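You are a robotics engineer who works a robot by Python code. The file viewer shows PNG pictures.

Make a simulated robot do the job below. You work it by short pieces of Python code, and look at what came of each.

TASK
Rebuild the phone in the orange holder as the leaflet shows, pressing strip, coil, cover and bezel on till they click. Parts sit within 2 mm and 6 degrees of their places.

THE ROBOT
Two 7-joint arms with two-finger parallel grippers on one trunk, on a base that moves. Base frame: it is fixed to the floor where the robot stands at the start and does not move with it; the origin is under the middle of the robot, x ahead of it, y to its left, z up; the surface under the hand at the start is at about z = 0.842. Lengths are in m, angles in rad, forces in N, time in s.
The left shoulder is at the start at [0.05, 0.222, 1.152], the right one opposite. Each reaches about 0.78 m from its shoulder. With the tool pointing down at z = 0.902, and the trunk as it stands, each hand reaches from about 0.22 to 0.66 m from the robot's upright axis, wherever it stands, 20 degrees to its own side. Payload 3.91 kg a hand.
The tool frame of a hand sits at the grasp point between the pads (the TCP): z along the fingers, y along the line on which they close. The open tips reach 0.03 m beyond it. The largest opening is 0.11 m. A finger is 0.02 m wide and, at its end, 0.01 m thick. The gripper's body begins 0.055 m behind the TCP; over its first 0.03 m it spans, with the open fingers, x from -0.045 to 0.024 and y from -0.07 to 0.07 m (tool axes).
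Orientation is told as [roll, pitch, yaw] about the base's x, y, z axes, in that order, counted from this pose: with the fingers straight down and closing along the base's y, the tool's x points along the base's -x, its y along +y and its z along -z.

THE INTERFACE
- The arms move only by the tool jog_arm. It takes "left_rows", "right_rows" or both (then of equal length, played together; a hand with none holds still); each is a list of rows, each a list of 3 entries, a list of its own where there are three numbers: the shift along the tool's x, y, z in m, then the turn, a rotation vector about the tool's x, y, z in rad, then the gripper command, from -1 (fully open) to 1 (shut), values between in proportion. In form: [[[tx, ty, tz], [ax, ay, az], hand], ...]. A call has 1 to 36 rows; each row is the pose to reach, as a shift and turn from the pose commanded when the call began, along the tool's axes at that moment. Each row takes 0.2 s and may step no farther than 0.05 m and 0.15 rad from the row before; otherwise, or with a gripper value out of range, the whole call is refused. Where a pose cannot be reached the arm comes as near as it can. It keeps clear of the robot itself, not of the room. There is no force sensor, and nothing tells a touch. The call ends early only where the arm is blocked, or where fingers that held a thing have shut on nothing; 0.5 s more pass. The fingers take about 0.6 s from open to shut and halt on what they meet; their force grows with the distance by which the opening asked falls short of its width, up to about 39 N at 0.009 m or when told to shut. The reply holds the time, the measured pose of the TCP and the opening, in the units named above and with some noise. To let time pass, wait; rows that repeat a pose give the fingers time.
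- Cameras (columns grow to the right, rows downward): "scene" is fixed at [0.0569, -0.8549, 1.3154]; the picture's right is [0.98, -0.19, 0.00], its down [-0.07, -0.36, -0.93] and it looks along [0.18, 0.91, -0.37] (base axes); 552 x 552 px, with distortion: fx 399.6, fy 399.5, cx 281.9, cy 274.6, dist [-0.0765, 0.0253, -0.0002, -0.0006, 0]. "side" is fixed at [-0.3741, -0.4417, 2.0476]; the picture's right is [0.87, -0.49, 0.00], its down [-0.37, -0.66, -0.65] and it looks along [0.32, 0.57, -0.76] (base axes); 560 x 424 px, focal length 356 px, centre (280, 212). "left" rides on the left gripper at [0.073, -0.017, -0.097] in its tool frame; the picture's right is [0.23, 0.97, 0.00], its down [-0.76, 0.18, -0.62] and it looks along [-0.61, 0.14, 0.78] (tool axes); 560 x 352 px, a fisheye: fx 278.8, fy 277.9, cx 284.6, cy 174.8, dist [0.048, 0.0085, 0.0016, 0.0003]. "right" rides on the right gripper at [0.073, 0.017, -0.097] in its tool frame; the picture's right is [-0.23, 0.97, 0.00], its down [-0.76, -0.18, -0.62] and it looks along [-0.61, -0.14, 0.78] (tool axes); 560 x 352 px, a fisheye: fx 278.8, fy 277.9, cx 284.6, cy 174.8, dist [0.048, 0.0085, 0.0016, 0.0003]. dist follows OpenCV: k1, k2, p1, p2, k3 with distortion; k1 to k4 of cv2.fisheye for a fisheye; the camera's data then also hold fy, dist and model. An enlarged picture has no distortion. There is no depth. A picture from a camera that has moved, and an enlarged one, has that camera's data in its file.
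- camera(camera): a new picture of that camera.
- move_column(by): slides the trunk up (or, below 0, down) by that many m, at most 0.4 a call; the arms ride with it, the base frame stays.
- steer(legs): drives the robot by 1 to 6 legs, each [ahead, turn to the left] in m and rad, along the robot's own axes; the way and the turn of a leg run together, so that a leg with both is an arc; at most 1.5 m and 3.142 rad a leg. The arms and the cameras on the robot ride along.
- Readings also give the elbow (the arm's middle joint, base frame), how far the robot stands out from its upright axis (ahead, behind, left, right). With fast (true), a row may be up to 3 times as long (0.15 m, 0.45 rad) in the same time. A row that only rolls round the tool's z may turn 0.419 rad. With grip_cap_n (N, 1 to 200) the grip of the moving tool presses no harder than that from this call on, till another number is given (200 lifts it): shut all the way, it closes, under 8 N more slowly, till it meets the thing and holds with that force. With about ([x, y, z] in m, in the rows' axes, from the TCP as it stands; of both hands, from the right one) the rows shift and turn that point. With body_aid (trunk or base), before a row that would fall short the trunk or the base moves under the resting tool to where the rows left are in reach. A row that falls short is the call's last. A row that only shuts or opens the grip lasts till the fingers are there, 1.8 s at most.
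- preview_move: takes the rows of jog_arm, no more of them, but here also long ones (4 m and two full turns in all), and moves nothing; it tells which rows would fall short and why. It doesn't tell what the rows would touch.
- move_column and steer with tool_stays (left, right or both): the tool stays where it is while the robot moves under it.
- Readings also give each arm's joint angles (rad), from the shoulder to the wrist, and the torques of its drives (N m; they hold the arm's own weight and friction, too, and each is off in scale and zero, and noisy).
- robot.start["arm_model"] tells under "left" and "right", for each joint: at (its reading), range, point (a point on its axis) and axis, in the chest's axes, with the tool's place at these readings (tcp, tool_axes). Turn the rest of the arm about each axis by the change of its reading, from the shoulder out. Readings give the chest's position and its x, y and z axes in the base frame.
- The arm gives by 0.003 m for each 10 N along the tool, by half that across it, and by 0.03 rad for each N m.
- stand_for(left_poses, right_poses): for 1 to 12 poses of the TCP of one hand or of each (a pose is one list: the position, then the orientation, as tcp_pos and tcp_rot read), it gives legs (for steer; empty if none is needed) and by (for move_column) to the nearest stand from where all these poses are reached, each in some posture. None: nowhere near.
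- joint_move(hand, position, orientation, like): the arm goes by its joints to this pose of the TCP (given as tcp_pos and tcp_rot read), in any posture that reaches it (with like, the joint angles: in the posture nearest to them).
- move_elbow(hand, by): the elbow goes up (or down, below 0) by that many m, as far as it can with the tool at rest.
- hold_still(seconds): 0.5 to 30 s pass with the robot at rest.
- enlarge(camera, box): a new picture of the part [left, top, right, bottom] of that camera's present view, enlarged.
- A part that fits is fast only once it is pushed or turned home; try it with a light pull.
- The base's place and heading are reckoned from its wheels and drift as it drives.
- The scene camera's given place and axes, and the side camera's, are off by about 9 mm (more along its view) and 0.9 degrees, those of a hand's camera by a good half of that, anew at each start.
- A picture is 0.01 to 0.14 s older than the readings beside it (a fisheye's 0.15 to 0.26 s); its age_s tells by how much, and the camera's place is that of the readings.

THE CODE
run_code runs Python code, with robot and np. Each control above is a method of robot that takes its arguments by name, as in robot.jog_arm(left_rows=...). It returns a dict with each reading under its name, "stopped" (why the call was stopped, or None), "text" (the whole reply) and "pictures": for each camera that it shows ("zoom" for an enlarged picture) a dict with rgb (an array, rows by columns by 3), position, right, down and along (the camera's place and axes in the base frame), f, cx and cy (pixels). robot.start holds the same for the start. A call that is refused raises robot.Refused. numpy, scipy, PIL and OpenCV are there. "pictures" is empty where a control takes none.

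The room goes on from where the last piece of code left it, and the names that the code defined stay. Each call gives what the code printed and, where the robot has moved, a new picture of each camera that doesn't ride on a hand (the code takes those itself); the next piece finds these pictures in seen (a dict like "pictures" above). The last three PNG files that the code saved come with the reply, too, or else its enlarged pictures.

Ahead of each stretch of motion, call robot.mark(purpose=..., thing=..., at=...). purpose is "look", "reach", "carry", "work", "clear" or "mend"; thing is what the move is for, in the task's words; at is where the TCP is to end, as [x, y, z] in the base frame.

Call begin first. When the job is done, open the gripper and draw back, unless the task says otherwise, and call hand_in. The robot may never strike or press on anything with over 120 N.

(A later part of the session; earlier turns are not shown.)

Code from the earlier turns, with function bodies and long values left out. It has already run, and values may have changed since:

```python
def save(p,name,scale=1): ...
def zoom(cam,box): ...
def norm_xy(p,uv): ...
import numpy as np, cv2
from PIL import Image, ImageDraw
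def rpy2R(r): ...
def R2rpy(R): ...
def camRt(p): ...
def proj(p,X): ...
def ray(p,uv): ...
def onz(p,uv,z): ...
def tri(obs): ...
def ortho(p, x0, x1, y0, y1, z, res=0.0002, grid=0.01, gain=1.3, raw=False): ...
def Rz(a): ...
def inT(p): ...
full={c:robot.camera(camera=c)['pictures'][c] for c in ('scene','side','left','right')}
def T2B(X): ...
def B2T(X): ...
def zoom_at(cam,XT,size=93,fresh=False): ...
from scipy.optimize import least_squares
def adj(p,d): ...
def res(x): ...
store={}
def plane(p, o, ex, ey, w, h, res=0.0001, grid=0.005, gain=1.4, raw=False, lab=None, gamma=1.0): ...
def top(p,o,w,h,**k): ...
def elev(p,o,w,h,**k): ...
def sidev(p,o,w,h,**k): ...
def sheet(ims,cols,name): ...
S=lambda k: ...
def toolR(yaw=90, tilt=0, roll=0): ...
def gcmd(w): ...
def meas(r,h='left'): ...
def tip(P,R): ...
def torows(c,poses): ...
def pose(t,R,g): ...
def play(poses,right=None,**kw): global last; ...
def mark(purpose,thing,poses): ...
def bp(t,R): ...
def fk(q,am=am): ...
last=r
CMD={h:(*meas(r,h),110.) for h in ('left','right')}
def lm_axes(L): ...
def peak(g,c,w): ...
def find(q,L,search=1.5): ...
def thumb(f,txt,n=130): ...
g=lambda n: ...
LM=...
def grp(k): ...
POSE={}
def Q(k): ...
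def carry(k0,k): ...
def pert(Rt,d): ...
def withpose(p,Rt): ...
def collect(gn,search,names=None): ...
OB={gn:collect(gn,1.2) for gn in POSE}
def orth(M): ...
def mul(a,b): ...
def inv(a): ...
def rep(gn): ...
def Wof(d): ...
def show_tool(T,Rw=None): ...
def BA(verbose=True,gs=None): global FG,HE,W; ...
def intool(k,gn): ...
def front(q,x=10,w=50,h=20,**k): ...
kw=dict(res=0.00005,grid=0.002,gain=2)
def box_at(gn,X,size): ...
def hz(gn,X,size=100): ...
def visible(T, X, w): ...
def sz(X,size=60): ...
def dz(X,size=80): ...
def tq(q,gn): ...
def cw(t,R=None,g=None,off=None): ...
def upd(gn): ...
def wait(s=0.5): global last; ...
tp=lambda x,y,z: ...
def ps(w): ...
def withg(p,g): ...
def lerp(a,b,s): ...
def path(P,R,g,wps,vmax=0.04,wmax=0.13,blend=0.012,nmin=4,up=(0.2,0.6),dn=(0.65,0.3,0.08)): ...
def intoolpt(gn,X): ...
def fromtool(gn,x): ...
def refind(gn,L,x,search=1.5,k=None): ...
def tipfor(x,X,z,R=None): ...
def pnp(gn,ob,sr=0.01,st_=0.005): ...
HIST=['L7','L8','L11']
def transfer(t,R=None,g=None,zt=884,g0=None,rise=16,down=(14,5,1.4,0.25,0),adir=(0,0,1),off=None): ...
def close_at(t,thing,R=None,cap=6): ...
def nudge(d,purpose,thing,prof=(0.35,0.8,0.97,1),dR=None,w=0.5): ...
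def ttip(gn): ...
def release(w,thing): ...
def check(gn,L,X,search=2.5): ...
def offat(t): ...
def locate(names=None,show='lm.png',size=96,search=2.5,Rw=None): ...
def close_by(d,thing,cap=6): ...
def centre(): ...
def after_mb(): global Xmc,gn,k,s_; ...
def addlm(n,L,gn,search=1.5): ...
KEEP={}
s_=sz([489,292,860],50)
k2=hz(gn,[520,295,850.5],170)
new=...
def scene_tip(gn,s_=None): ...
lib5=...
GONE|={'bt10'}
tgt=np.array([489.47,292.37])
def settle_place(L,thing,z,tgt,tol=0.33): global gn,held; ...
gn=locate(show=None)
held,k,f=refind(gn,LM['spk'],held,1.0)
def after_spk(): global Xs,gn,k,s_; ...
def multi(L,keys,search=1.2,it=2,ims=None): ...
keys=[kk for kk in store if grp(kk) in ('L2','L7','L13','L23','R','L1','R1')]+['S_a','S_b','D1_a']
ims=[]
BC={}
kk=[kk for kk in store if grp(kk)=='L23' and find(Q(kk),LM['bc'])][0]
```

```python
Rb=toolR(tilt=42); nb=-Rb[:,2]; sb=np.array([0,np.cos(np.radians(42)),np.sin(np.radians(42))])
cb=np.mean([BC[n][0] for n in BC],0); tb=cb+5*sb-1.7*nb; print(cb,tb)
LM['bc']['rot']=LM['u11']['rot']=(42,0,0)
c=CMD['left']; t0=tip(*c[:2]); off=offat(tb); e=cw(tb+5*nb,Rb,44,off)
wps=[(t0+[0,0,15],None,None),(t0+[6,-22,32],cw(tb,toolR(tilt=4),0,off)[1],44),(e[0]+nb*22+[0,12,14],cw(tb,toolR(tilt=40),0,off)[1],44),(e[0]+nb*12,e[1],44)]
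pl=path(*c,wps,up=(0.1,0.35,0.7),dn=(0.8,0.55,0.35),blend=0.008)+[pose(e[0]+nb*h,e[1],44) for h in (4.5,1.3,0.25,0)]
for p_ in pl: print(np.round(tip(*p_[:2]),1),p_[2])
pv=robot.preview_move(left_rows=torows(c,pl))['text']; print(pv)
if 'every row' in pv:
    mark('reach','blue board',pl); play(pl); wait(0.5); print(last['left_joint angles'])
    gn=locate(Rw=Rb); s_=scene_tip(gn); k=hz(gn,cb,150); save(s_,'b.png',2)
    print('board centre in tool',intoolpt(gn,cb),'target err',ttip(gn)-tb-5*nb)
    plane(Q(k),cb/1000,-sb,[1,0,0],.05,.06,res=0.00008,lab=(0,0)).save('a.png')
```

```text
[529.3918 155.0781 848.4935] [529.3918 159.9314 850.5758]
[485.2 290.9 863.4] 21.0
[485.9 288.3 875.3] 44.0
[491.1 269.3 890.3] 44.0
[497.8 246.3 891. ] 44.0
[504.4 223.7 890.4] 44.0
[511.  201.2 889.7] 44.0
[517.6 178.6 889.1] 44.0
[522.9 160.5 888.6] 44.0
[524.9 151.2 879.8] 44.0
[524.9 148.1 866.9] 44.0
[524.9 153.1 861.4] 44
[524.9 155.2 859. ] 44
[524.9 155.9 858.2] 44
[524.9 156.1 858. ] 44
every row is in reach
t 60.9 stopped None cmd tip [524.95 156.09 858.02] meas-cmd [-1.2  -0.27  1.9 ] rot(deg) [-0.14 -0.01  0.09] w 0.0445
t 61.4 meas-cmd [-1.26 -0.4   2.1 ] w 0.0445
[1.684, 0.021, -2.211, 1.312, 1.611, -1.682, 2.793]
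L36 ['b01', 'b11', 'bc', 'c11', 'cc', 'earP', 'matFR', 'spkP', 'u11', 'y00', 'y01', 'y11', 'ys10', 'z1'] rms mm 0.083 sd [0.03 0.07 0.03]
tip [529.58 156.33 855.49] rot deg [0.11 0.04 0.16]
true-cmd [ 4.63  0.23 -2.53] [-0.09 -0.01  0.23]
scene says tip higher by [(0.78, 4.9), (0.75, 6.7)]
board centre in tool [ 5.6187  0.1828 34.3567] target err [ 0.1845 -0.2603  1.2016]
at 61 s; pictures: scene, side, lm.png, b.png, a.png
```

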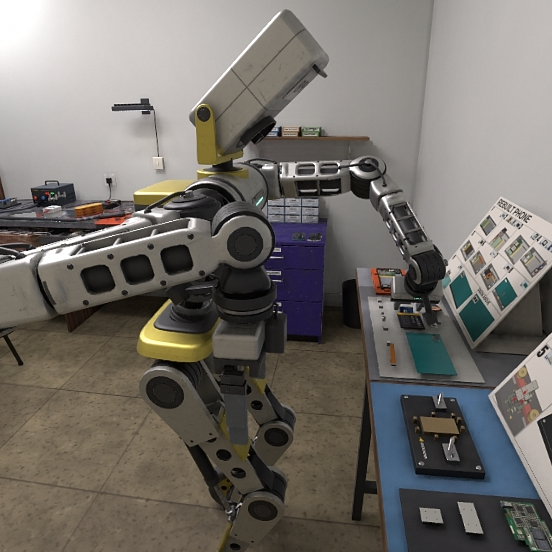

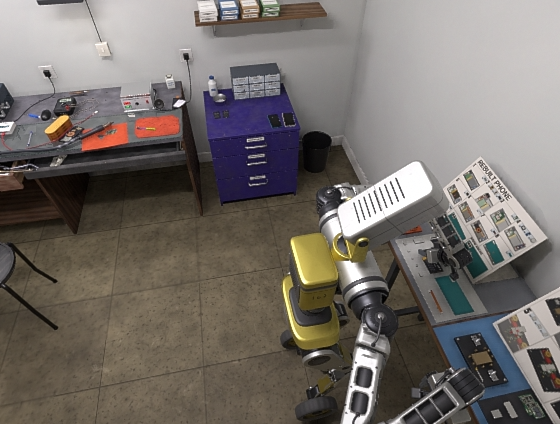

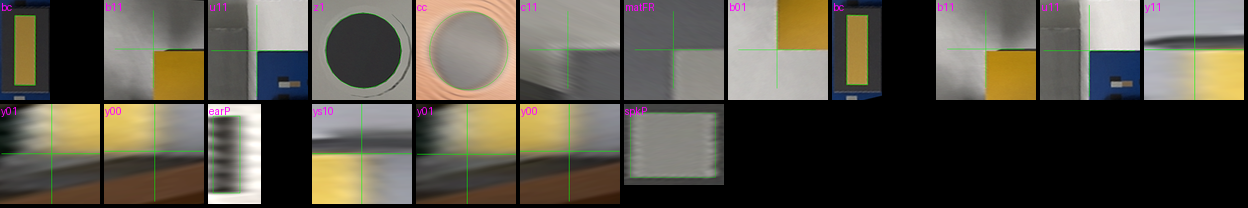

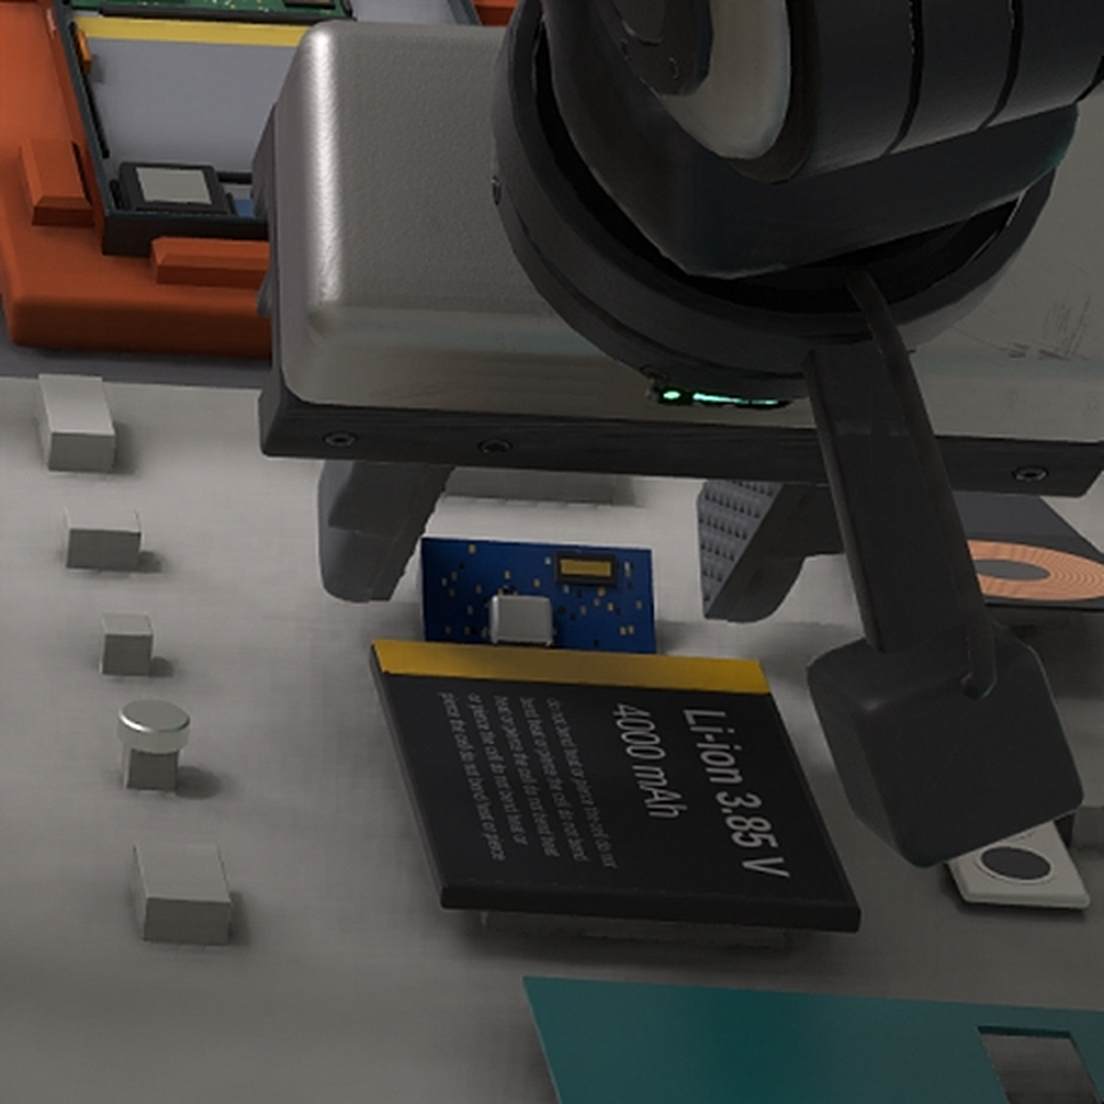

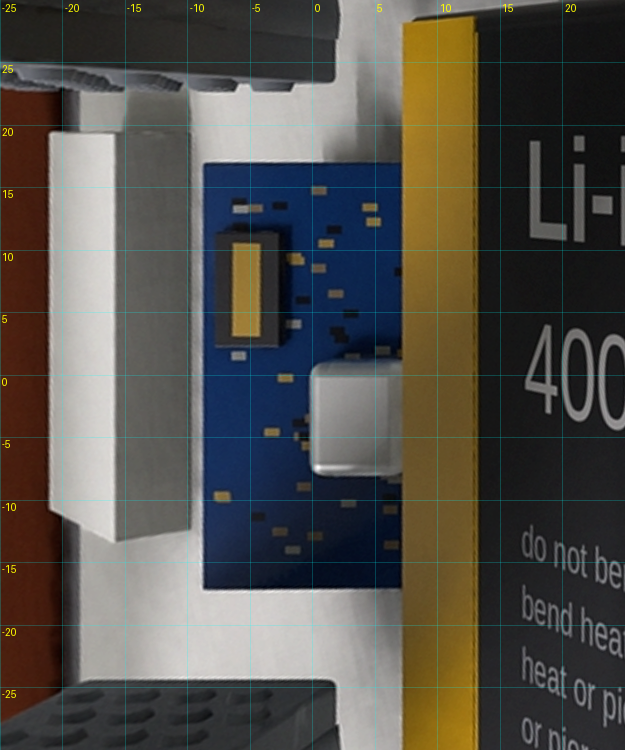

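```python
near=['b01','b11','bc','c11','cc','matFR','u11','z1','z0']
nudge(tb-ttip(gn),'reach','blue board')
gn=locate(names=near,Rw=Rb,show=None); x=intoolpt(gn,cb); print('board centre in tool',x)
if 27.6<x[2]<28.7 and abs(x[1])<0.9:
    close_by([0,0,0],'blue board'); GONE|={'bc','u11'}
    gn=locate(names=near,Rw=Rb,show=None); k=hz(gn,cb,150)
    LM['u01']=dict(k='cor',s=(1,-1),X=BC['01'][0],rot=(42,0,0),len=4,ch=(1.5,0,-1.5)); GONE.add('u01')
    H={n:refind(gn,LM[n],intoolpt(gn,LM[n]['X']),1.2)[0] for n in ('bc','u11','u01')}; print(H)
    plane(Q(k),cb/1000,-sb,[1,0,0],.05,.06,res=0.00008,lab=(0,0)).save('a.png')
```

```text
t 62.5 stopped None cmd tip [524.76 159.7  853.1 ] meas-cmd [0.86 1.27 0.02] rot(deg) [-0.14 -0.01  0.09] w 0.0445
t 63.0 meas-cmd [ 0.86  1.27 -0.08] w 0.0445
L37 ['b01', 'b11', 'cc', 'matFR', 'u11', 'z1'] rms mm 0.065 sd [0.05 0.1  0.05]
tip [529.39 160.65 849.74] rot deg [ 0.03 -0.02  0.19]
true-cmd [ 4.63  0.95 -3.37] [-0.17 -0.07  0.26]
board centre in tool [ 4.9745  0.0182 27.1915]
at 63 s; pictures: scene, side, 446_zoom.png, 447_zoom.png, 448_zoom.png
```

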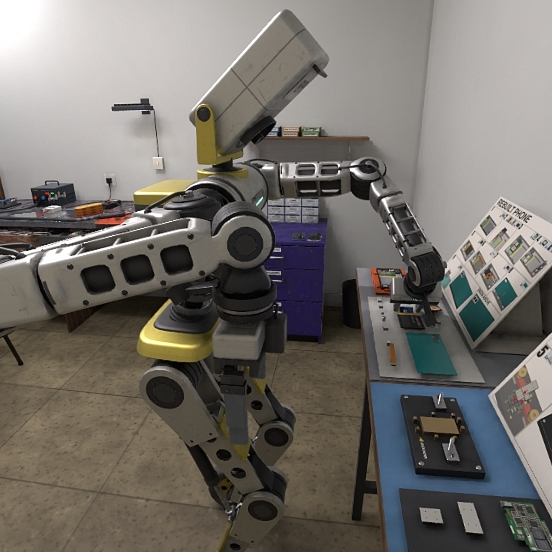

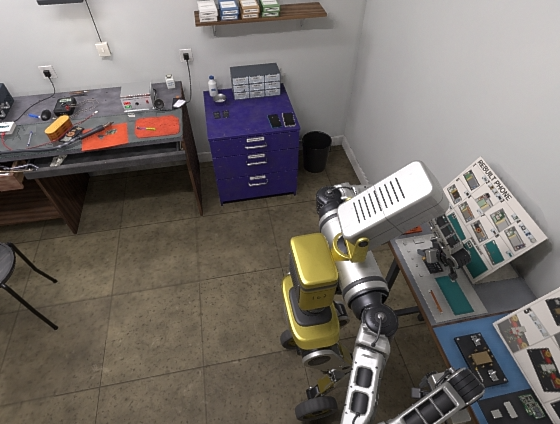

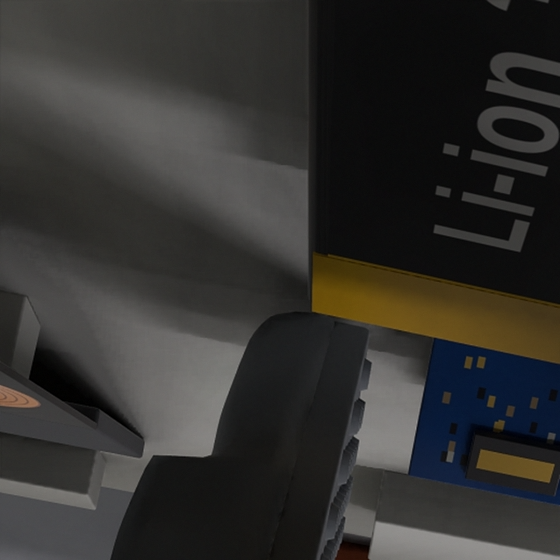

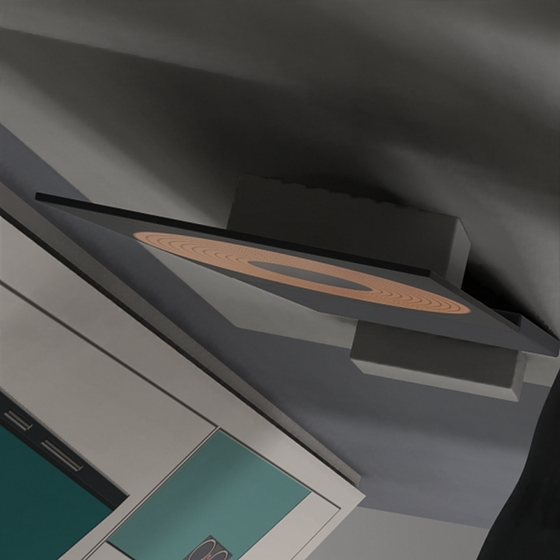

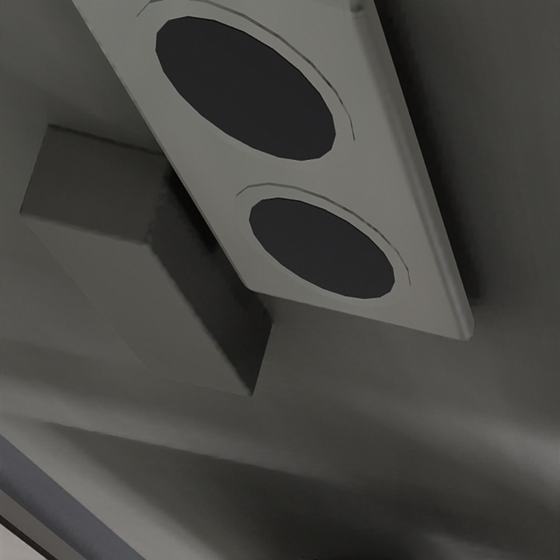

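```python
KEEP['coil_low']=hz(gn,[590,185,848],70); KEEP['coil_low2']=hz(gn,[598,160,852],110); KEEP['bez_low']=hz(gn,[585,92,845],150)
for nm,kk in (('b.png','coil_low'),('c.png','bez_low')):
    im=store[KEEP[kk]]['rgb'][::-1,::-1]; Image.fromarray((255*(im/255.*1.8).clip(0,1)**0.7).astype('uint8')).resize((1120,1120),Image.LANCZOS).save(nm)
close_by(0.6*nb,'blue board'); GONE|={'bc','u11'}
gn=locate(names=near,Rw=Rb,show=None); k=hz(gn,cb,150); print(intoolpt(gn,cb))
LM['u01']=dict(k='cor',s=(1,-1),X=BC['01'][0],rot=(42,0,0),len=4,ch=(1.5,0,-1.5)); GONE.add('u01')
H={n:refind(gn,LM[n],intoolpt(gn,LM[n]['X']),1.2)[0] for n in ('bc','u11','u01')}; print(H)
plane(Q(k),cb/1000,-sb,[1,0,0],.05,.06,res=0.00008,lab=(0,0)).save('a.png')
```

```text
t 65.0 stopped None cmd tip [524.76 159.3  853.55] meas-cmd [-0.37  0.95  0.68] rot(deg) [-0.14 -0.01  0.09] w 0.0331
L38 ['b01', 'b11', 'cc', 'matFR', 'z0', 'z1'] rms mm 0.055 sd [0.05 0.07 0.04]
tip [529.42 159.7  849.93] rot deg [ 0.04 -0.03  0.19]
true-cmd [ 4.66  0.4  -3.62] [-0.16 -0.08  0.26]
[ 4.3959  0.0469 27.9689]
held [536.39 157.62 852.92] moved [-0.03  0.33  0.3 ] [7.4  2.18] True
held [546.6  161.75 854.63] moved [0.09 0.38 0.34] [] True
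held [512.2  162.13 854.73] moved [-0.08  0.68  0.61] [] True
{'bc': array([-0.4395, -6.9578, 26.3696]), 'u11': array([ -4.6218, -17.1811,  27.8477]), 'u01': array([-5.0631, 17.2169, 28.0894])}
at 65 s; pictures: scene, side, b.png, c.png, a.png
```

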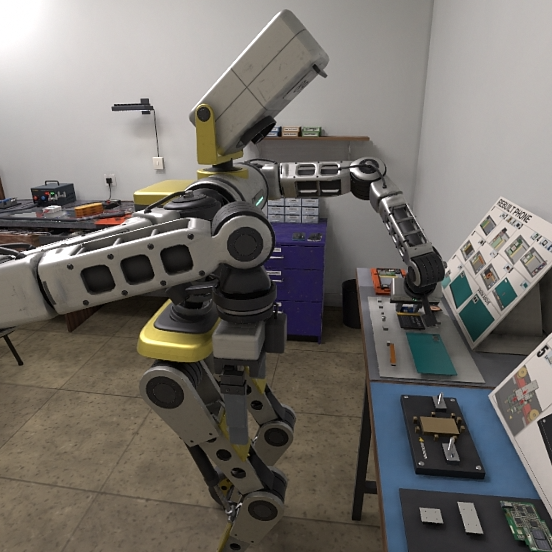

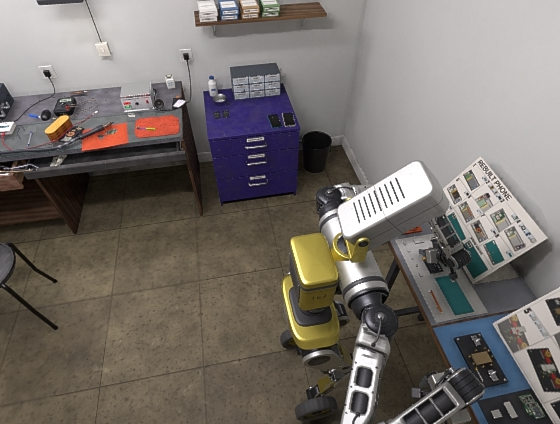

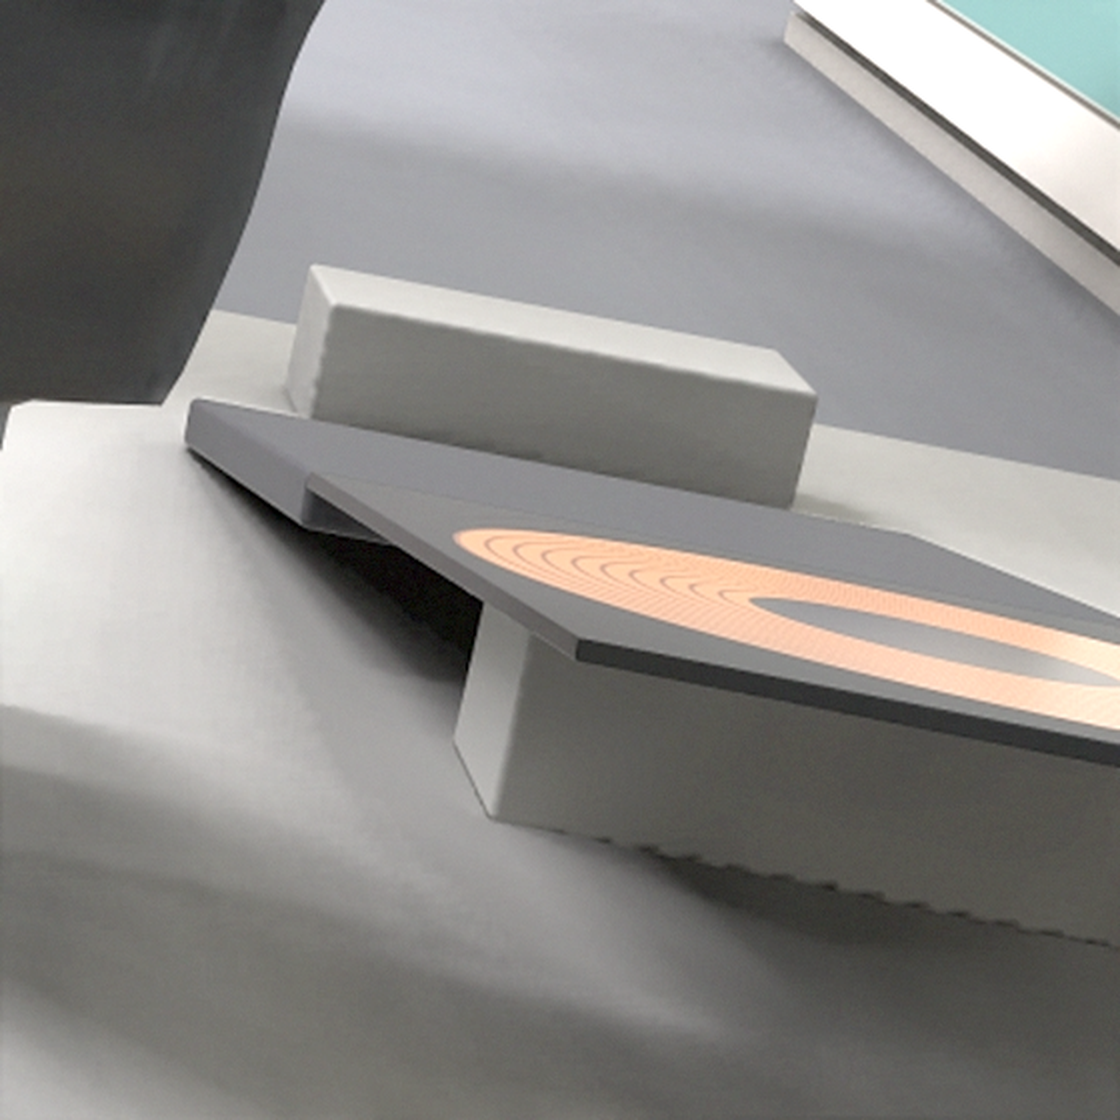

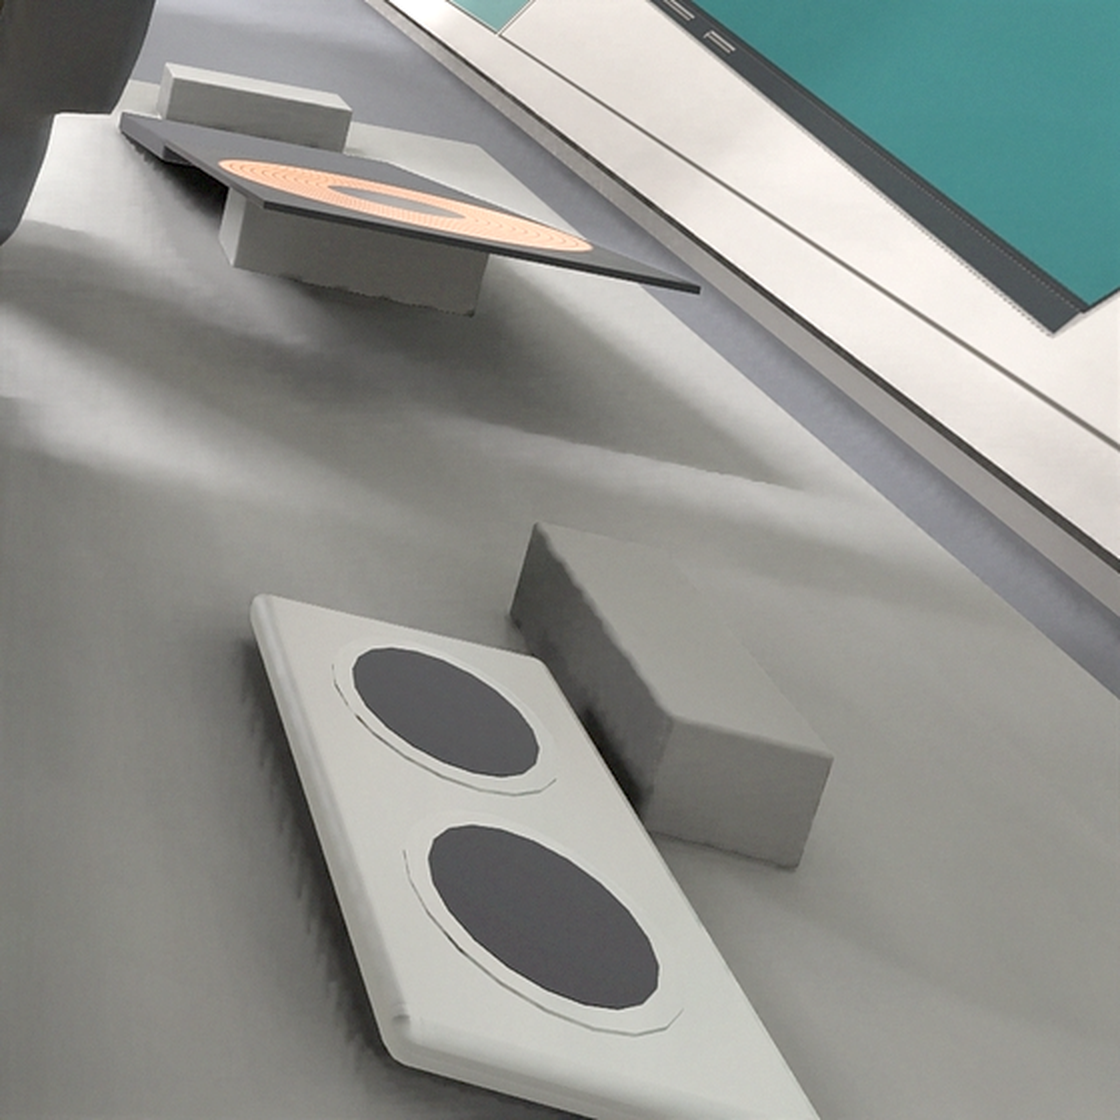

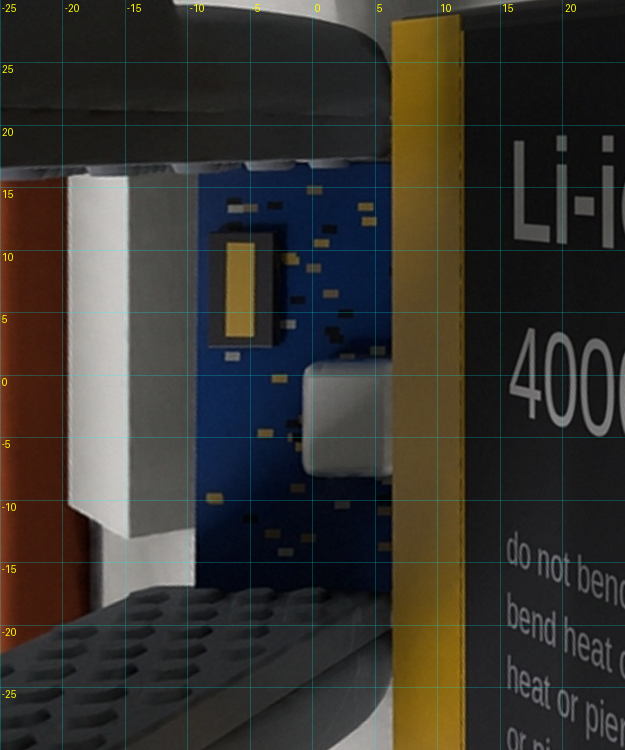

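```python
tgt=np.array([524.5,294.9]); held=H['bc']
t=np.array(tipfor(held,tgt,860.5)); off=offat(t); e=cw(t,None,None,off); c=CMD['left']; t0=tip(*c[:2])
wps=[(t0+[0,-5,14],None,None),(t0+[0,15,32],cw(t,toolR(tilt=37),0,off)[1],None),(e[0]+[0,-22,24],cw(t,toolR(tilt=3),0,off)[1],None),(e[0]+[0,0,15],e[1],None),(e[0]+[0,0,10],e[1],None)]
pl=path(*c,wps,up=(0.1,0.35,0.7),dn=(0.8,0.55,0.35),blend=0.008)+[pose(e[0]+[0,0,h],e[1],0) for h in (4,1.2,0.2,0)]
mark('carry','blue board',pl); play(pl); wait(0.5)
GONE|={'ypb','w11','w01','bl11'}
gn=locate(); HIST.append(gn); s_=scene_tip(gn); k=hz(gn,ttip(gn)+[0,-4,2],140)
flat=lambda L:dict(L,rot=(0,0,0))
def tri2(gn,L,x,k,s_,search=1.2):
    L=dict(L,X=fromtool(gn,x)); f=find(Q(k),L,search); f2=find(s_,L,search*1.5); P,e=tri([(Q(k),f['uv']),(s_,f2['uv'])])
    Pz=onz(Q(k),f['uv'],P[2])*1000
    print('tri',np.round(Pz,2),'d',np.round(P*1000-L['X'],2),f['ok'],f2['ok']); return intoolpt(gn,Pz),[thumb(f,'h'),thumb(f2,'s')]
ims=[]
H['u10']=H['u11']+[17,0,0];H['u00']=H['u10']+[0,34.2,0]; H['u01']=H['u11']+[0,34.2,0]
LB={n:flat(LM[n]) for n in ('bc','u11','u01')}; LB['u10']=dict(LB['u01'],s=(-1,1)); LB['u00']=dict(LB['u01'],s=(1,1)); LB['u11']=dict(LB['u01'],s=(-1,-1))
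H2={}
for n in H: H2[n],im=tri2(gn,LB[n],H[n],k,s_); ims+=im
sheet(ims,10,'b.png')
sheet([elev(s_,fromtool(gn,(H['u10']+H['u00'])/2),60,20,**kw),top(Q(k),fromtool(gn,(H['u10']+H['u01'])/2),60,40,**kw)],1,'a.png')
```

```text
t 67.9 stopped None cmd tip [513.29 293.26 863.87] meas-cmd [-0.27  1.58 -1.37] rot(deg) [ 0.09 -0.05  0.22] w 0.0331
t 68.4 meas-cmd [-0.24  1.48 -1.17] w 0.0331
L39 ['bl00', 'bl10'] rms mm 0.04 sd [0.07 0.14 0.28]
tip [517.68 294.97 859.61] rot deg [ 0.33 -0.08  0.13]
true-cmd [ 4.39  1.71 -4.27] [ 0.13 -0.13  0.2 ]
scene says tip higher by [(-0.52, 4.4), (-0.26, 5.9)]
tri [524.69 295.21 863.43] d [ 0.09 -0.2   0.18] True True
tri [534.2  299.33 862.24] d [-0.44 -0.36  0.43] True False
tri [500.91 298.88 863.22] d [ 0.85 -1.01  1.46] True False
tri [534.66 282.42 861.14] d [-0.09 -0.23 -0.57] True True
tri [500.59 282.15 861.96] d [-0.07 -0.4   0.3 ] True False
at 68 s; pictures: scene, side, lm.png, b.png, a.png
```

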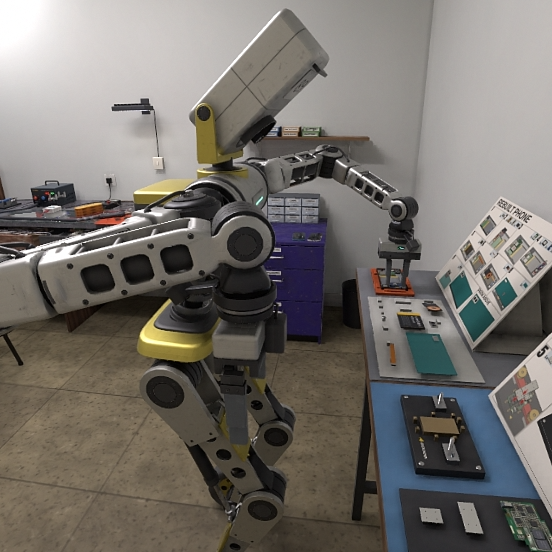

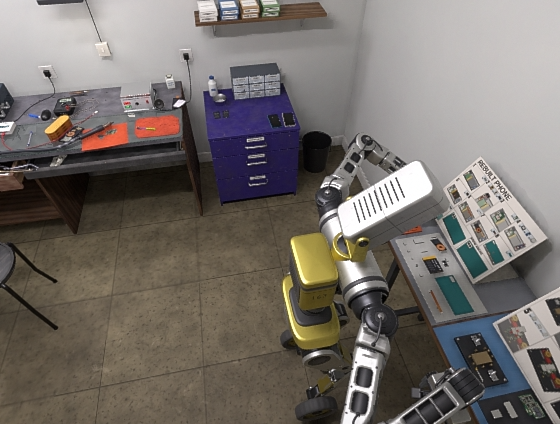

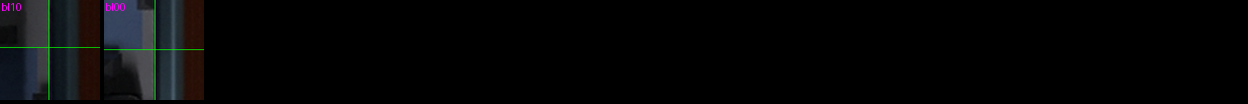

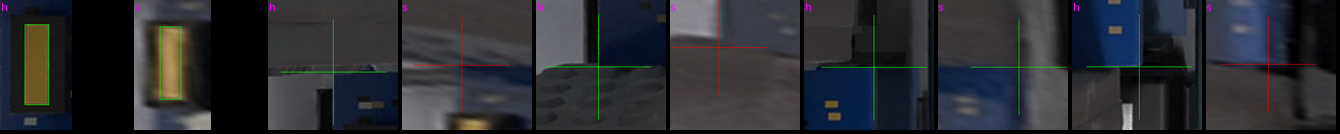

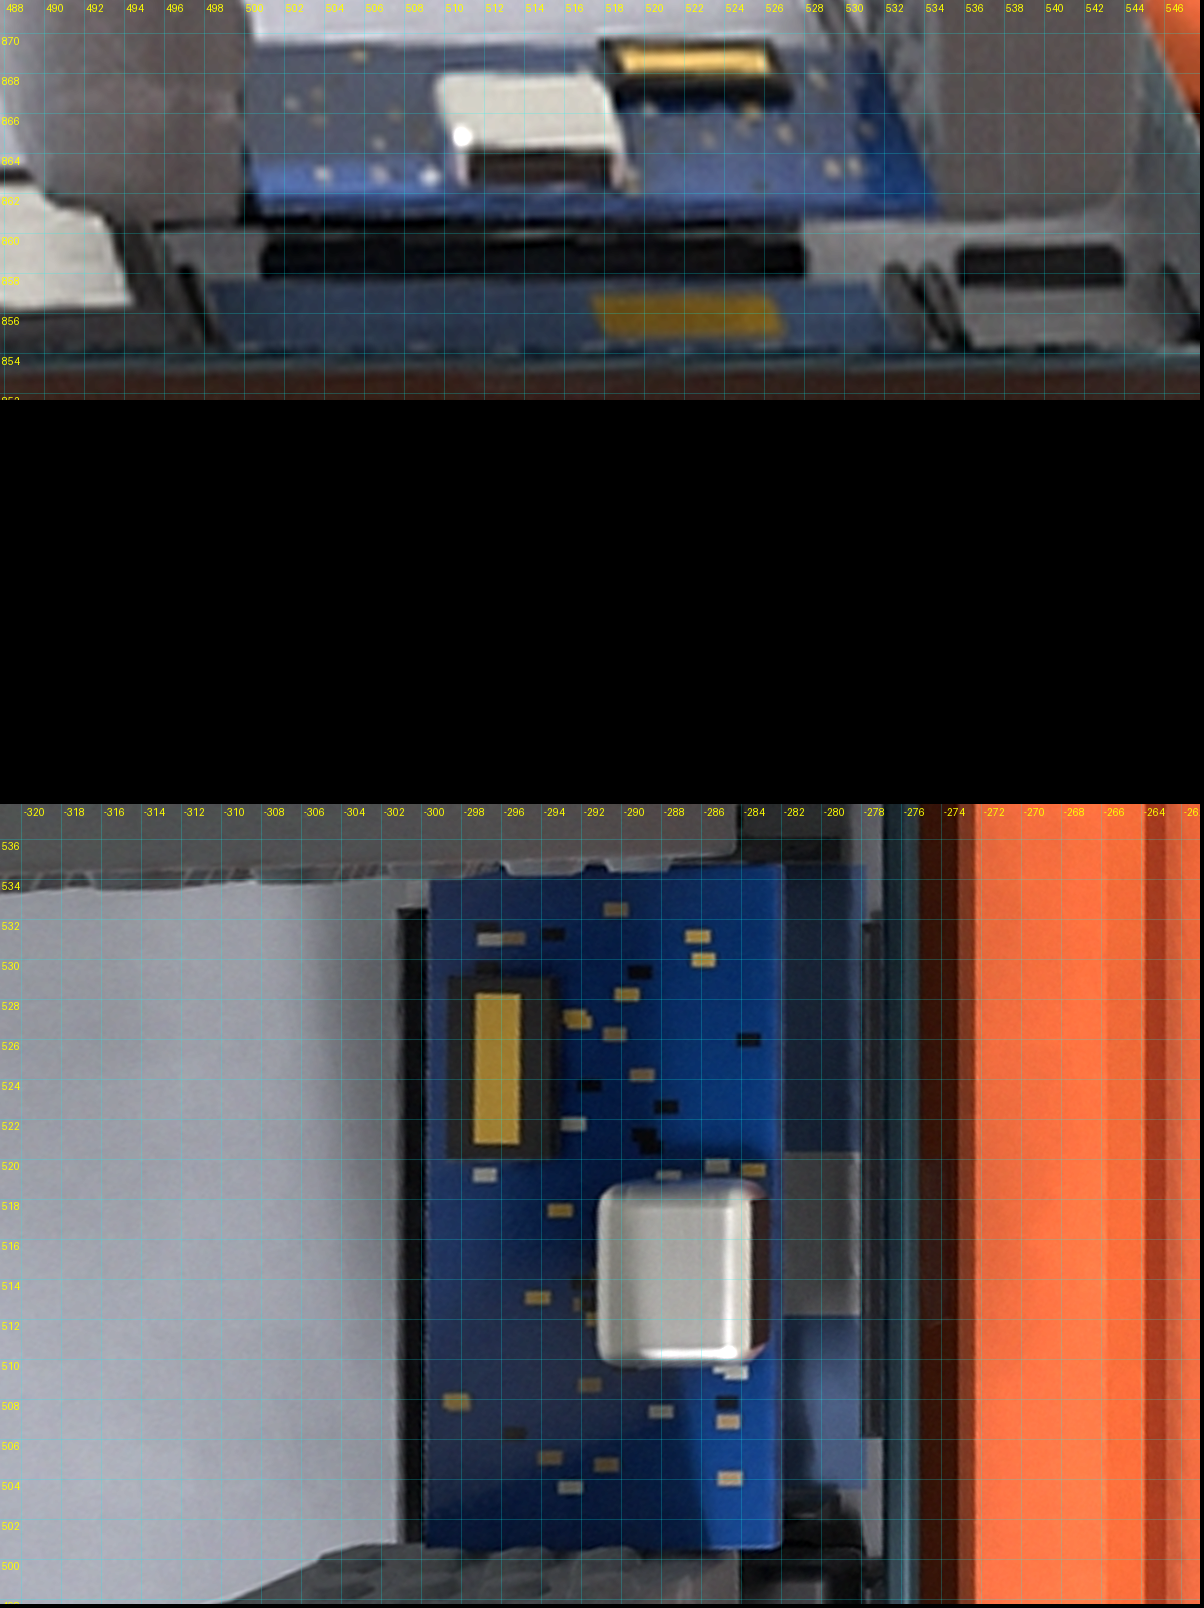

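```python
lib5=lib5.replace("        return np.linalg.norm(gaussian_filter1d(m,2,axis=0,order=1),axis=1)",
"        if 'sg' in L: return np.maximum(1e-3,gaussian_filter1d(m,2,axis=0,order=1)[:,0]*L['sg']*-L['s'][1 if ax==0 else 0])\n        return np.linalg.norm(gaussian_filter1d(m,2,axis=0,order=1),axis=1)"); exec(lib5)
for n in ('bl11','bl10','bl00'): LM[n]['sg']=-1
for n in ('ys10','y00','y01','y11','w11','w01'): LM[n]['sg']=1
p=dict(full['left']); p['R'],p['t']=POSE[gn]
top(p,[515,310,853],200,180,res=0.00018,grid=0.01).save('a.png')
print([(kk,[n for n in LM if n not in GONE and find(Q(kk),LM[n],0.5)]) for kk in store if grp(kk) in('L30','L33')])
POSE['L30']=POSE['L33']
sheet([top(Q(k2),[525,280,853],40,70,res=0.0001,grid=0.002),top(Q('L_bot'),[514,270,853],40,80,res=0.0001,grid=0.002),top(Q('S_ph'),[514,270,853],40,80,res=0.0001,grid=0.002)],3,'b.png')
```

```text
[('L30_0', ['bl10']), ('L30_1', ['bl00', 'spkP']), ('L30_2', ['bl00', 'spkP']), ('L30_3', ['bl10', 'bl00', 'spkP']), ('L33_0', ['bl10']), ('L33_1', ['bl00', 'spkP']), ('L33_2', ['y11', 'fcP', 'earP', 'rl0P', 'rl1P', 'mcP', 'sh1', 'ys10']), ('L33_3', ['bl00', 'spkP'])]
at 68 s; pictures: a.png, b.png
```

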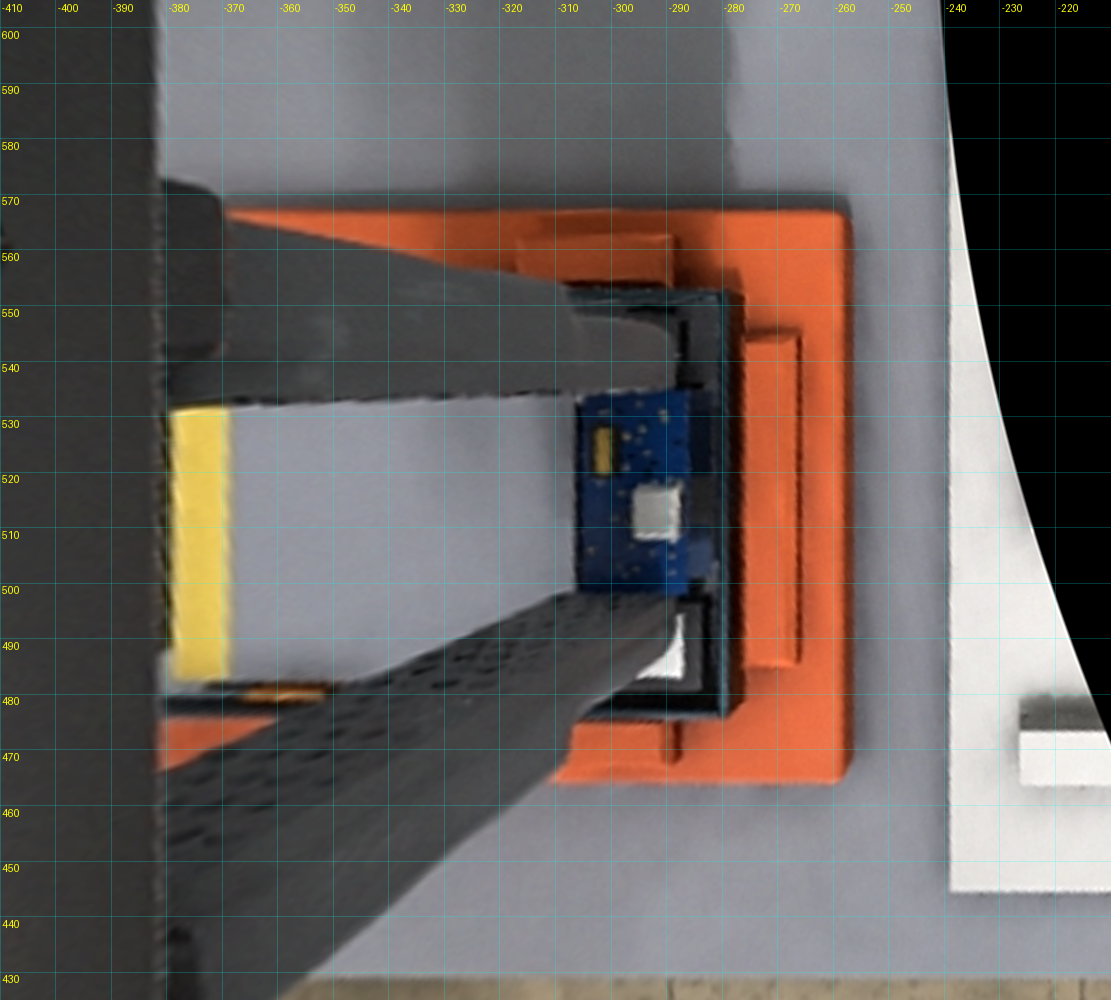

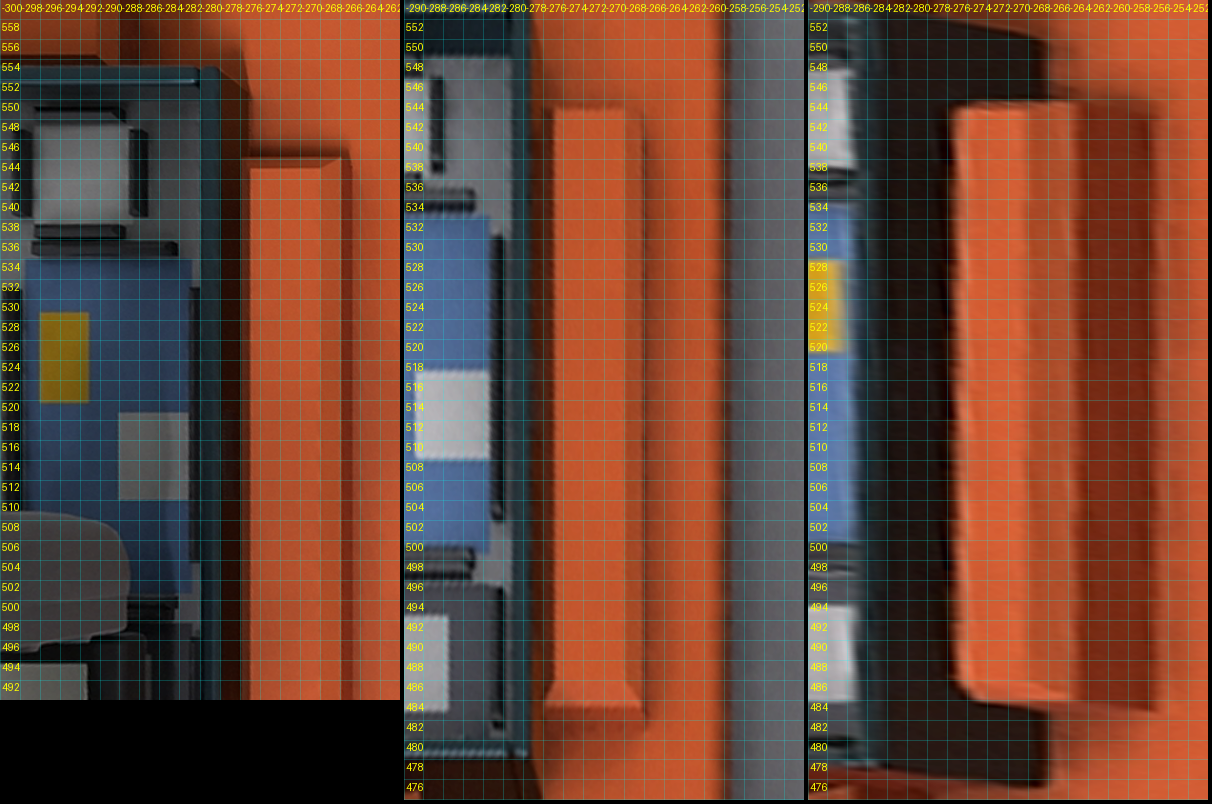

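```python
LM['spkC']=dict(k='cor',s=(1,1),X=np.array([483.99,285.25,855.2]),len=3)
X,n_,e_=multi(dict(LM['matFL'],X=[436.8,239.6,841.8]),['L_h1','L_h2','L1_mb','R_r1','S_a','S2','D1_a','D_d1']); print(X,n_,e_); LM['matFL']['X']=X; LM['matFL']['w']=2.5; GONE.discard('matFL')
_vis=visible; FORCE=[]
def visible(T,X,w): return any(X is LM[n]['X'] for n in FORCE) or _vis(T,X,w)
FORCE[:]=['y00','y01','spkC']
gn=locate(); HIST[-1]=gn; s_=scene_tip(gn); k=hz(gn,ttip(gn)+[0,-4,2],140)
for o in OB[gn]: print(o[1],np.round(o[2]['d'],2))
held,im=tri2(gn,LB['bc'],H['bc'],k,s_); print(held,H['bc'])
sheet([top(Q(k),[517.5,285,850.5],30,44,**kw),top(Q(k),fromtool(gn,held+[4.5,7,1.25]),30,44,**kw)],2,'a.png')
```

```text
[436.4302 239.5986 841.5959] 7 0.58
L40 ['bl00', 'bl10', 'matFL', 'spkC', 'y00', 'y01'] rms mm 0.033 sd [0.06 0.06 0.12]
tip [517.66 294.07 859.72] rot deg [ 0.34 -0.04  0.2 ]
true-cmd [ 4.37  0.81 -4.15] [ 0.14 -0.09  0.27]
scene says tip higher by [(-0.24, 4.3), (-0.04, 6.5)]
y01 [-0.01 -0.    0.  ]
y00 [0.06 0.   0.  ]
bl10 [0.   0.04 0.  ]
bl00 [-0.01 -0.05  0.  ]
spkC [-0.05  0.02  0.  ]
matFL [ 0.12 -0.04  0.  ]
tri [524.7  294.17 863.81] d [ 0.02 -0.32  0.45] True True
[-0.0959 -7.0393 25.9191] [-0.4395 -6.9578 26.3696]
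at 68 s; pictures: lm.png, a.png
```

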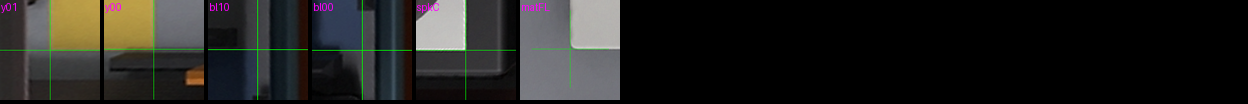

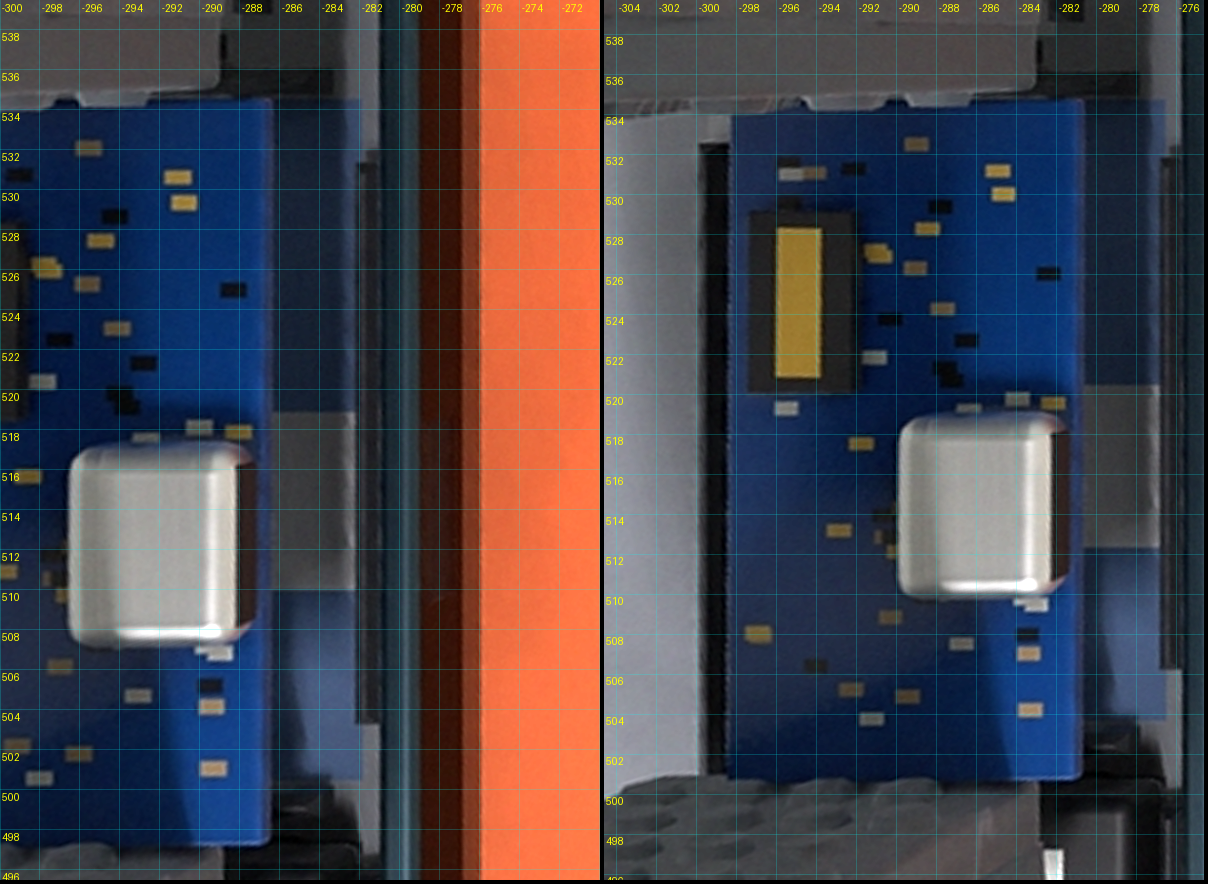

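```python
held=held+[-0.07,0,0.12]
def after_blue():
    global gn,k,s_,Xb
    release(39,'blue board'); GONE.update(['bl00','bl10']); gn=locate(show=None); k,s_,Xb=check(gn,LB['bc'],[*tgt,852.55]); k=hz(gn,[517.5,290,852],140)
    sheet([elev(s_,[517,299,853],50,20,**kw),top(Q(k),[517.5,290,851.3],50,44,**kw)],1,'a.png')
if settle_place(LB['bc'],'blue board',856.1,tgt): after_blue()
```

```text
t 69.4 stopped None cmd tip [513.09 293.92 860.25] meas-cmd [ 0.78  1.64 -0.85] rot(deg) [ 0.14 -0.11  0.16] w 0.0331
t 69.9 meas-cmd [ 0.69  1.51 -0.75] w 0.0331
L41 ['bl00', 'bl10', 'matFL', 'spkC', 'y00', 'y01'] rms mm 0.109 sd [0.06 0.06 0.12]
tip [517.55 294.95 856.44] rot deg [ 0.36 -0.07  0.16]
true-cmd [ 4.46  1.02 -3.81] [ 0.16 -0.12  0.23]
scene says tip higher by [(-0.06, 2.8), (-0.36, 4.1)]
held [524.54 295.15 860.41] moved [-0.05  0.05  0.  ] [7.38 2.19] True
err [0.0352 0.2545]
t 70.5 stopped None cmd tip [513.09 293.92 860.25] meas-cmd [ 0.78  1.54 -0.65] rot(deg) [ 0.14 -0.05  0.33] w 0.0393
L42 ['matFL', 'spkC', 'y00', 'y01'] rms mm 0.118 sd [0.08 0.09 0.15]
tip [517.41 294.88 856.84] rot deg [ 0.36 -0.12  0.21]
true-cmd [ 4.32  0.96 -3.41] [ 0.16 -0.17  0.28]
hand d [0.45 0.27 0.  ] [7.37 2.14] True scene d [0.44 0.25 0.  ] True tri-X [ 0.44  0.28 -0.01]
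at 71 s; pictures: scene, side, a.png
```

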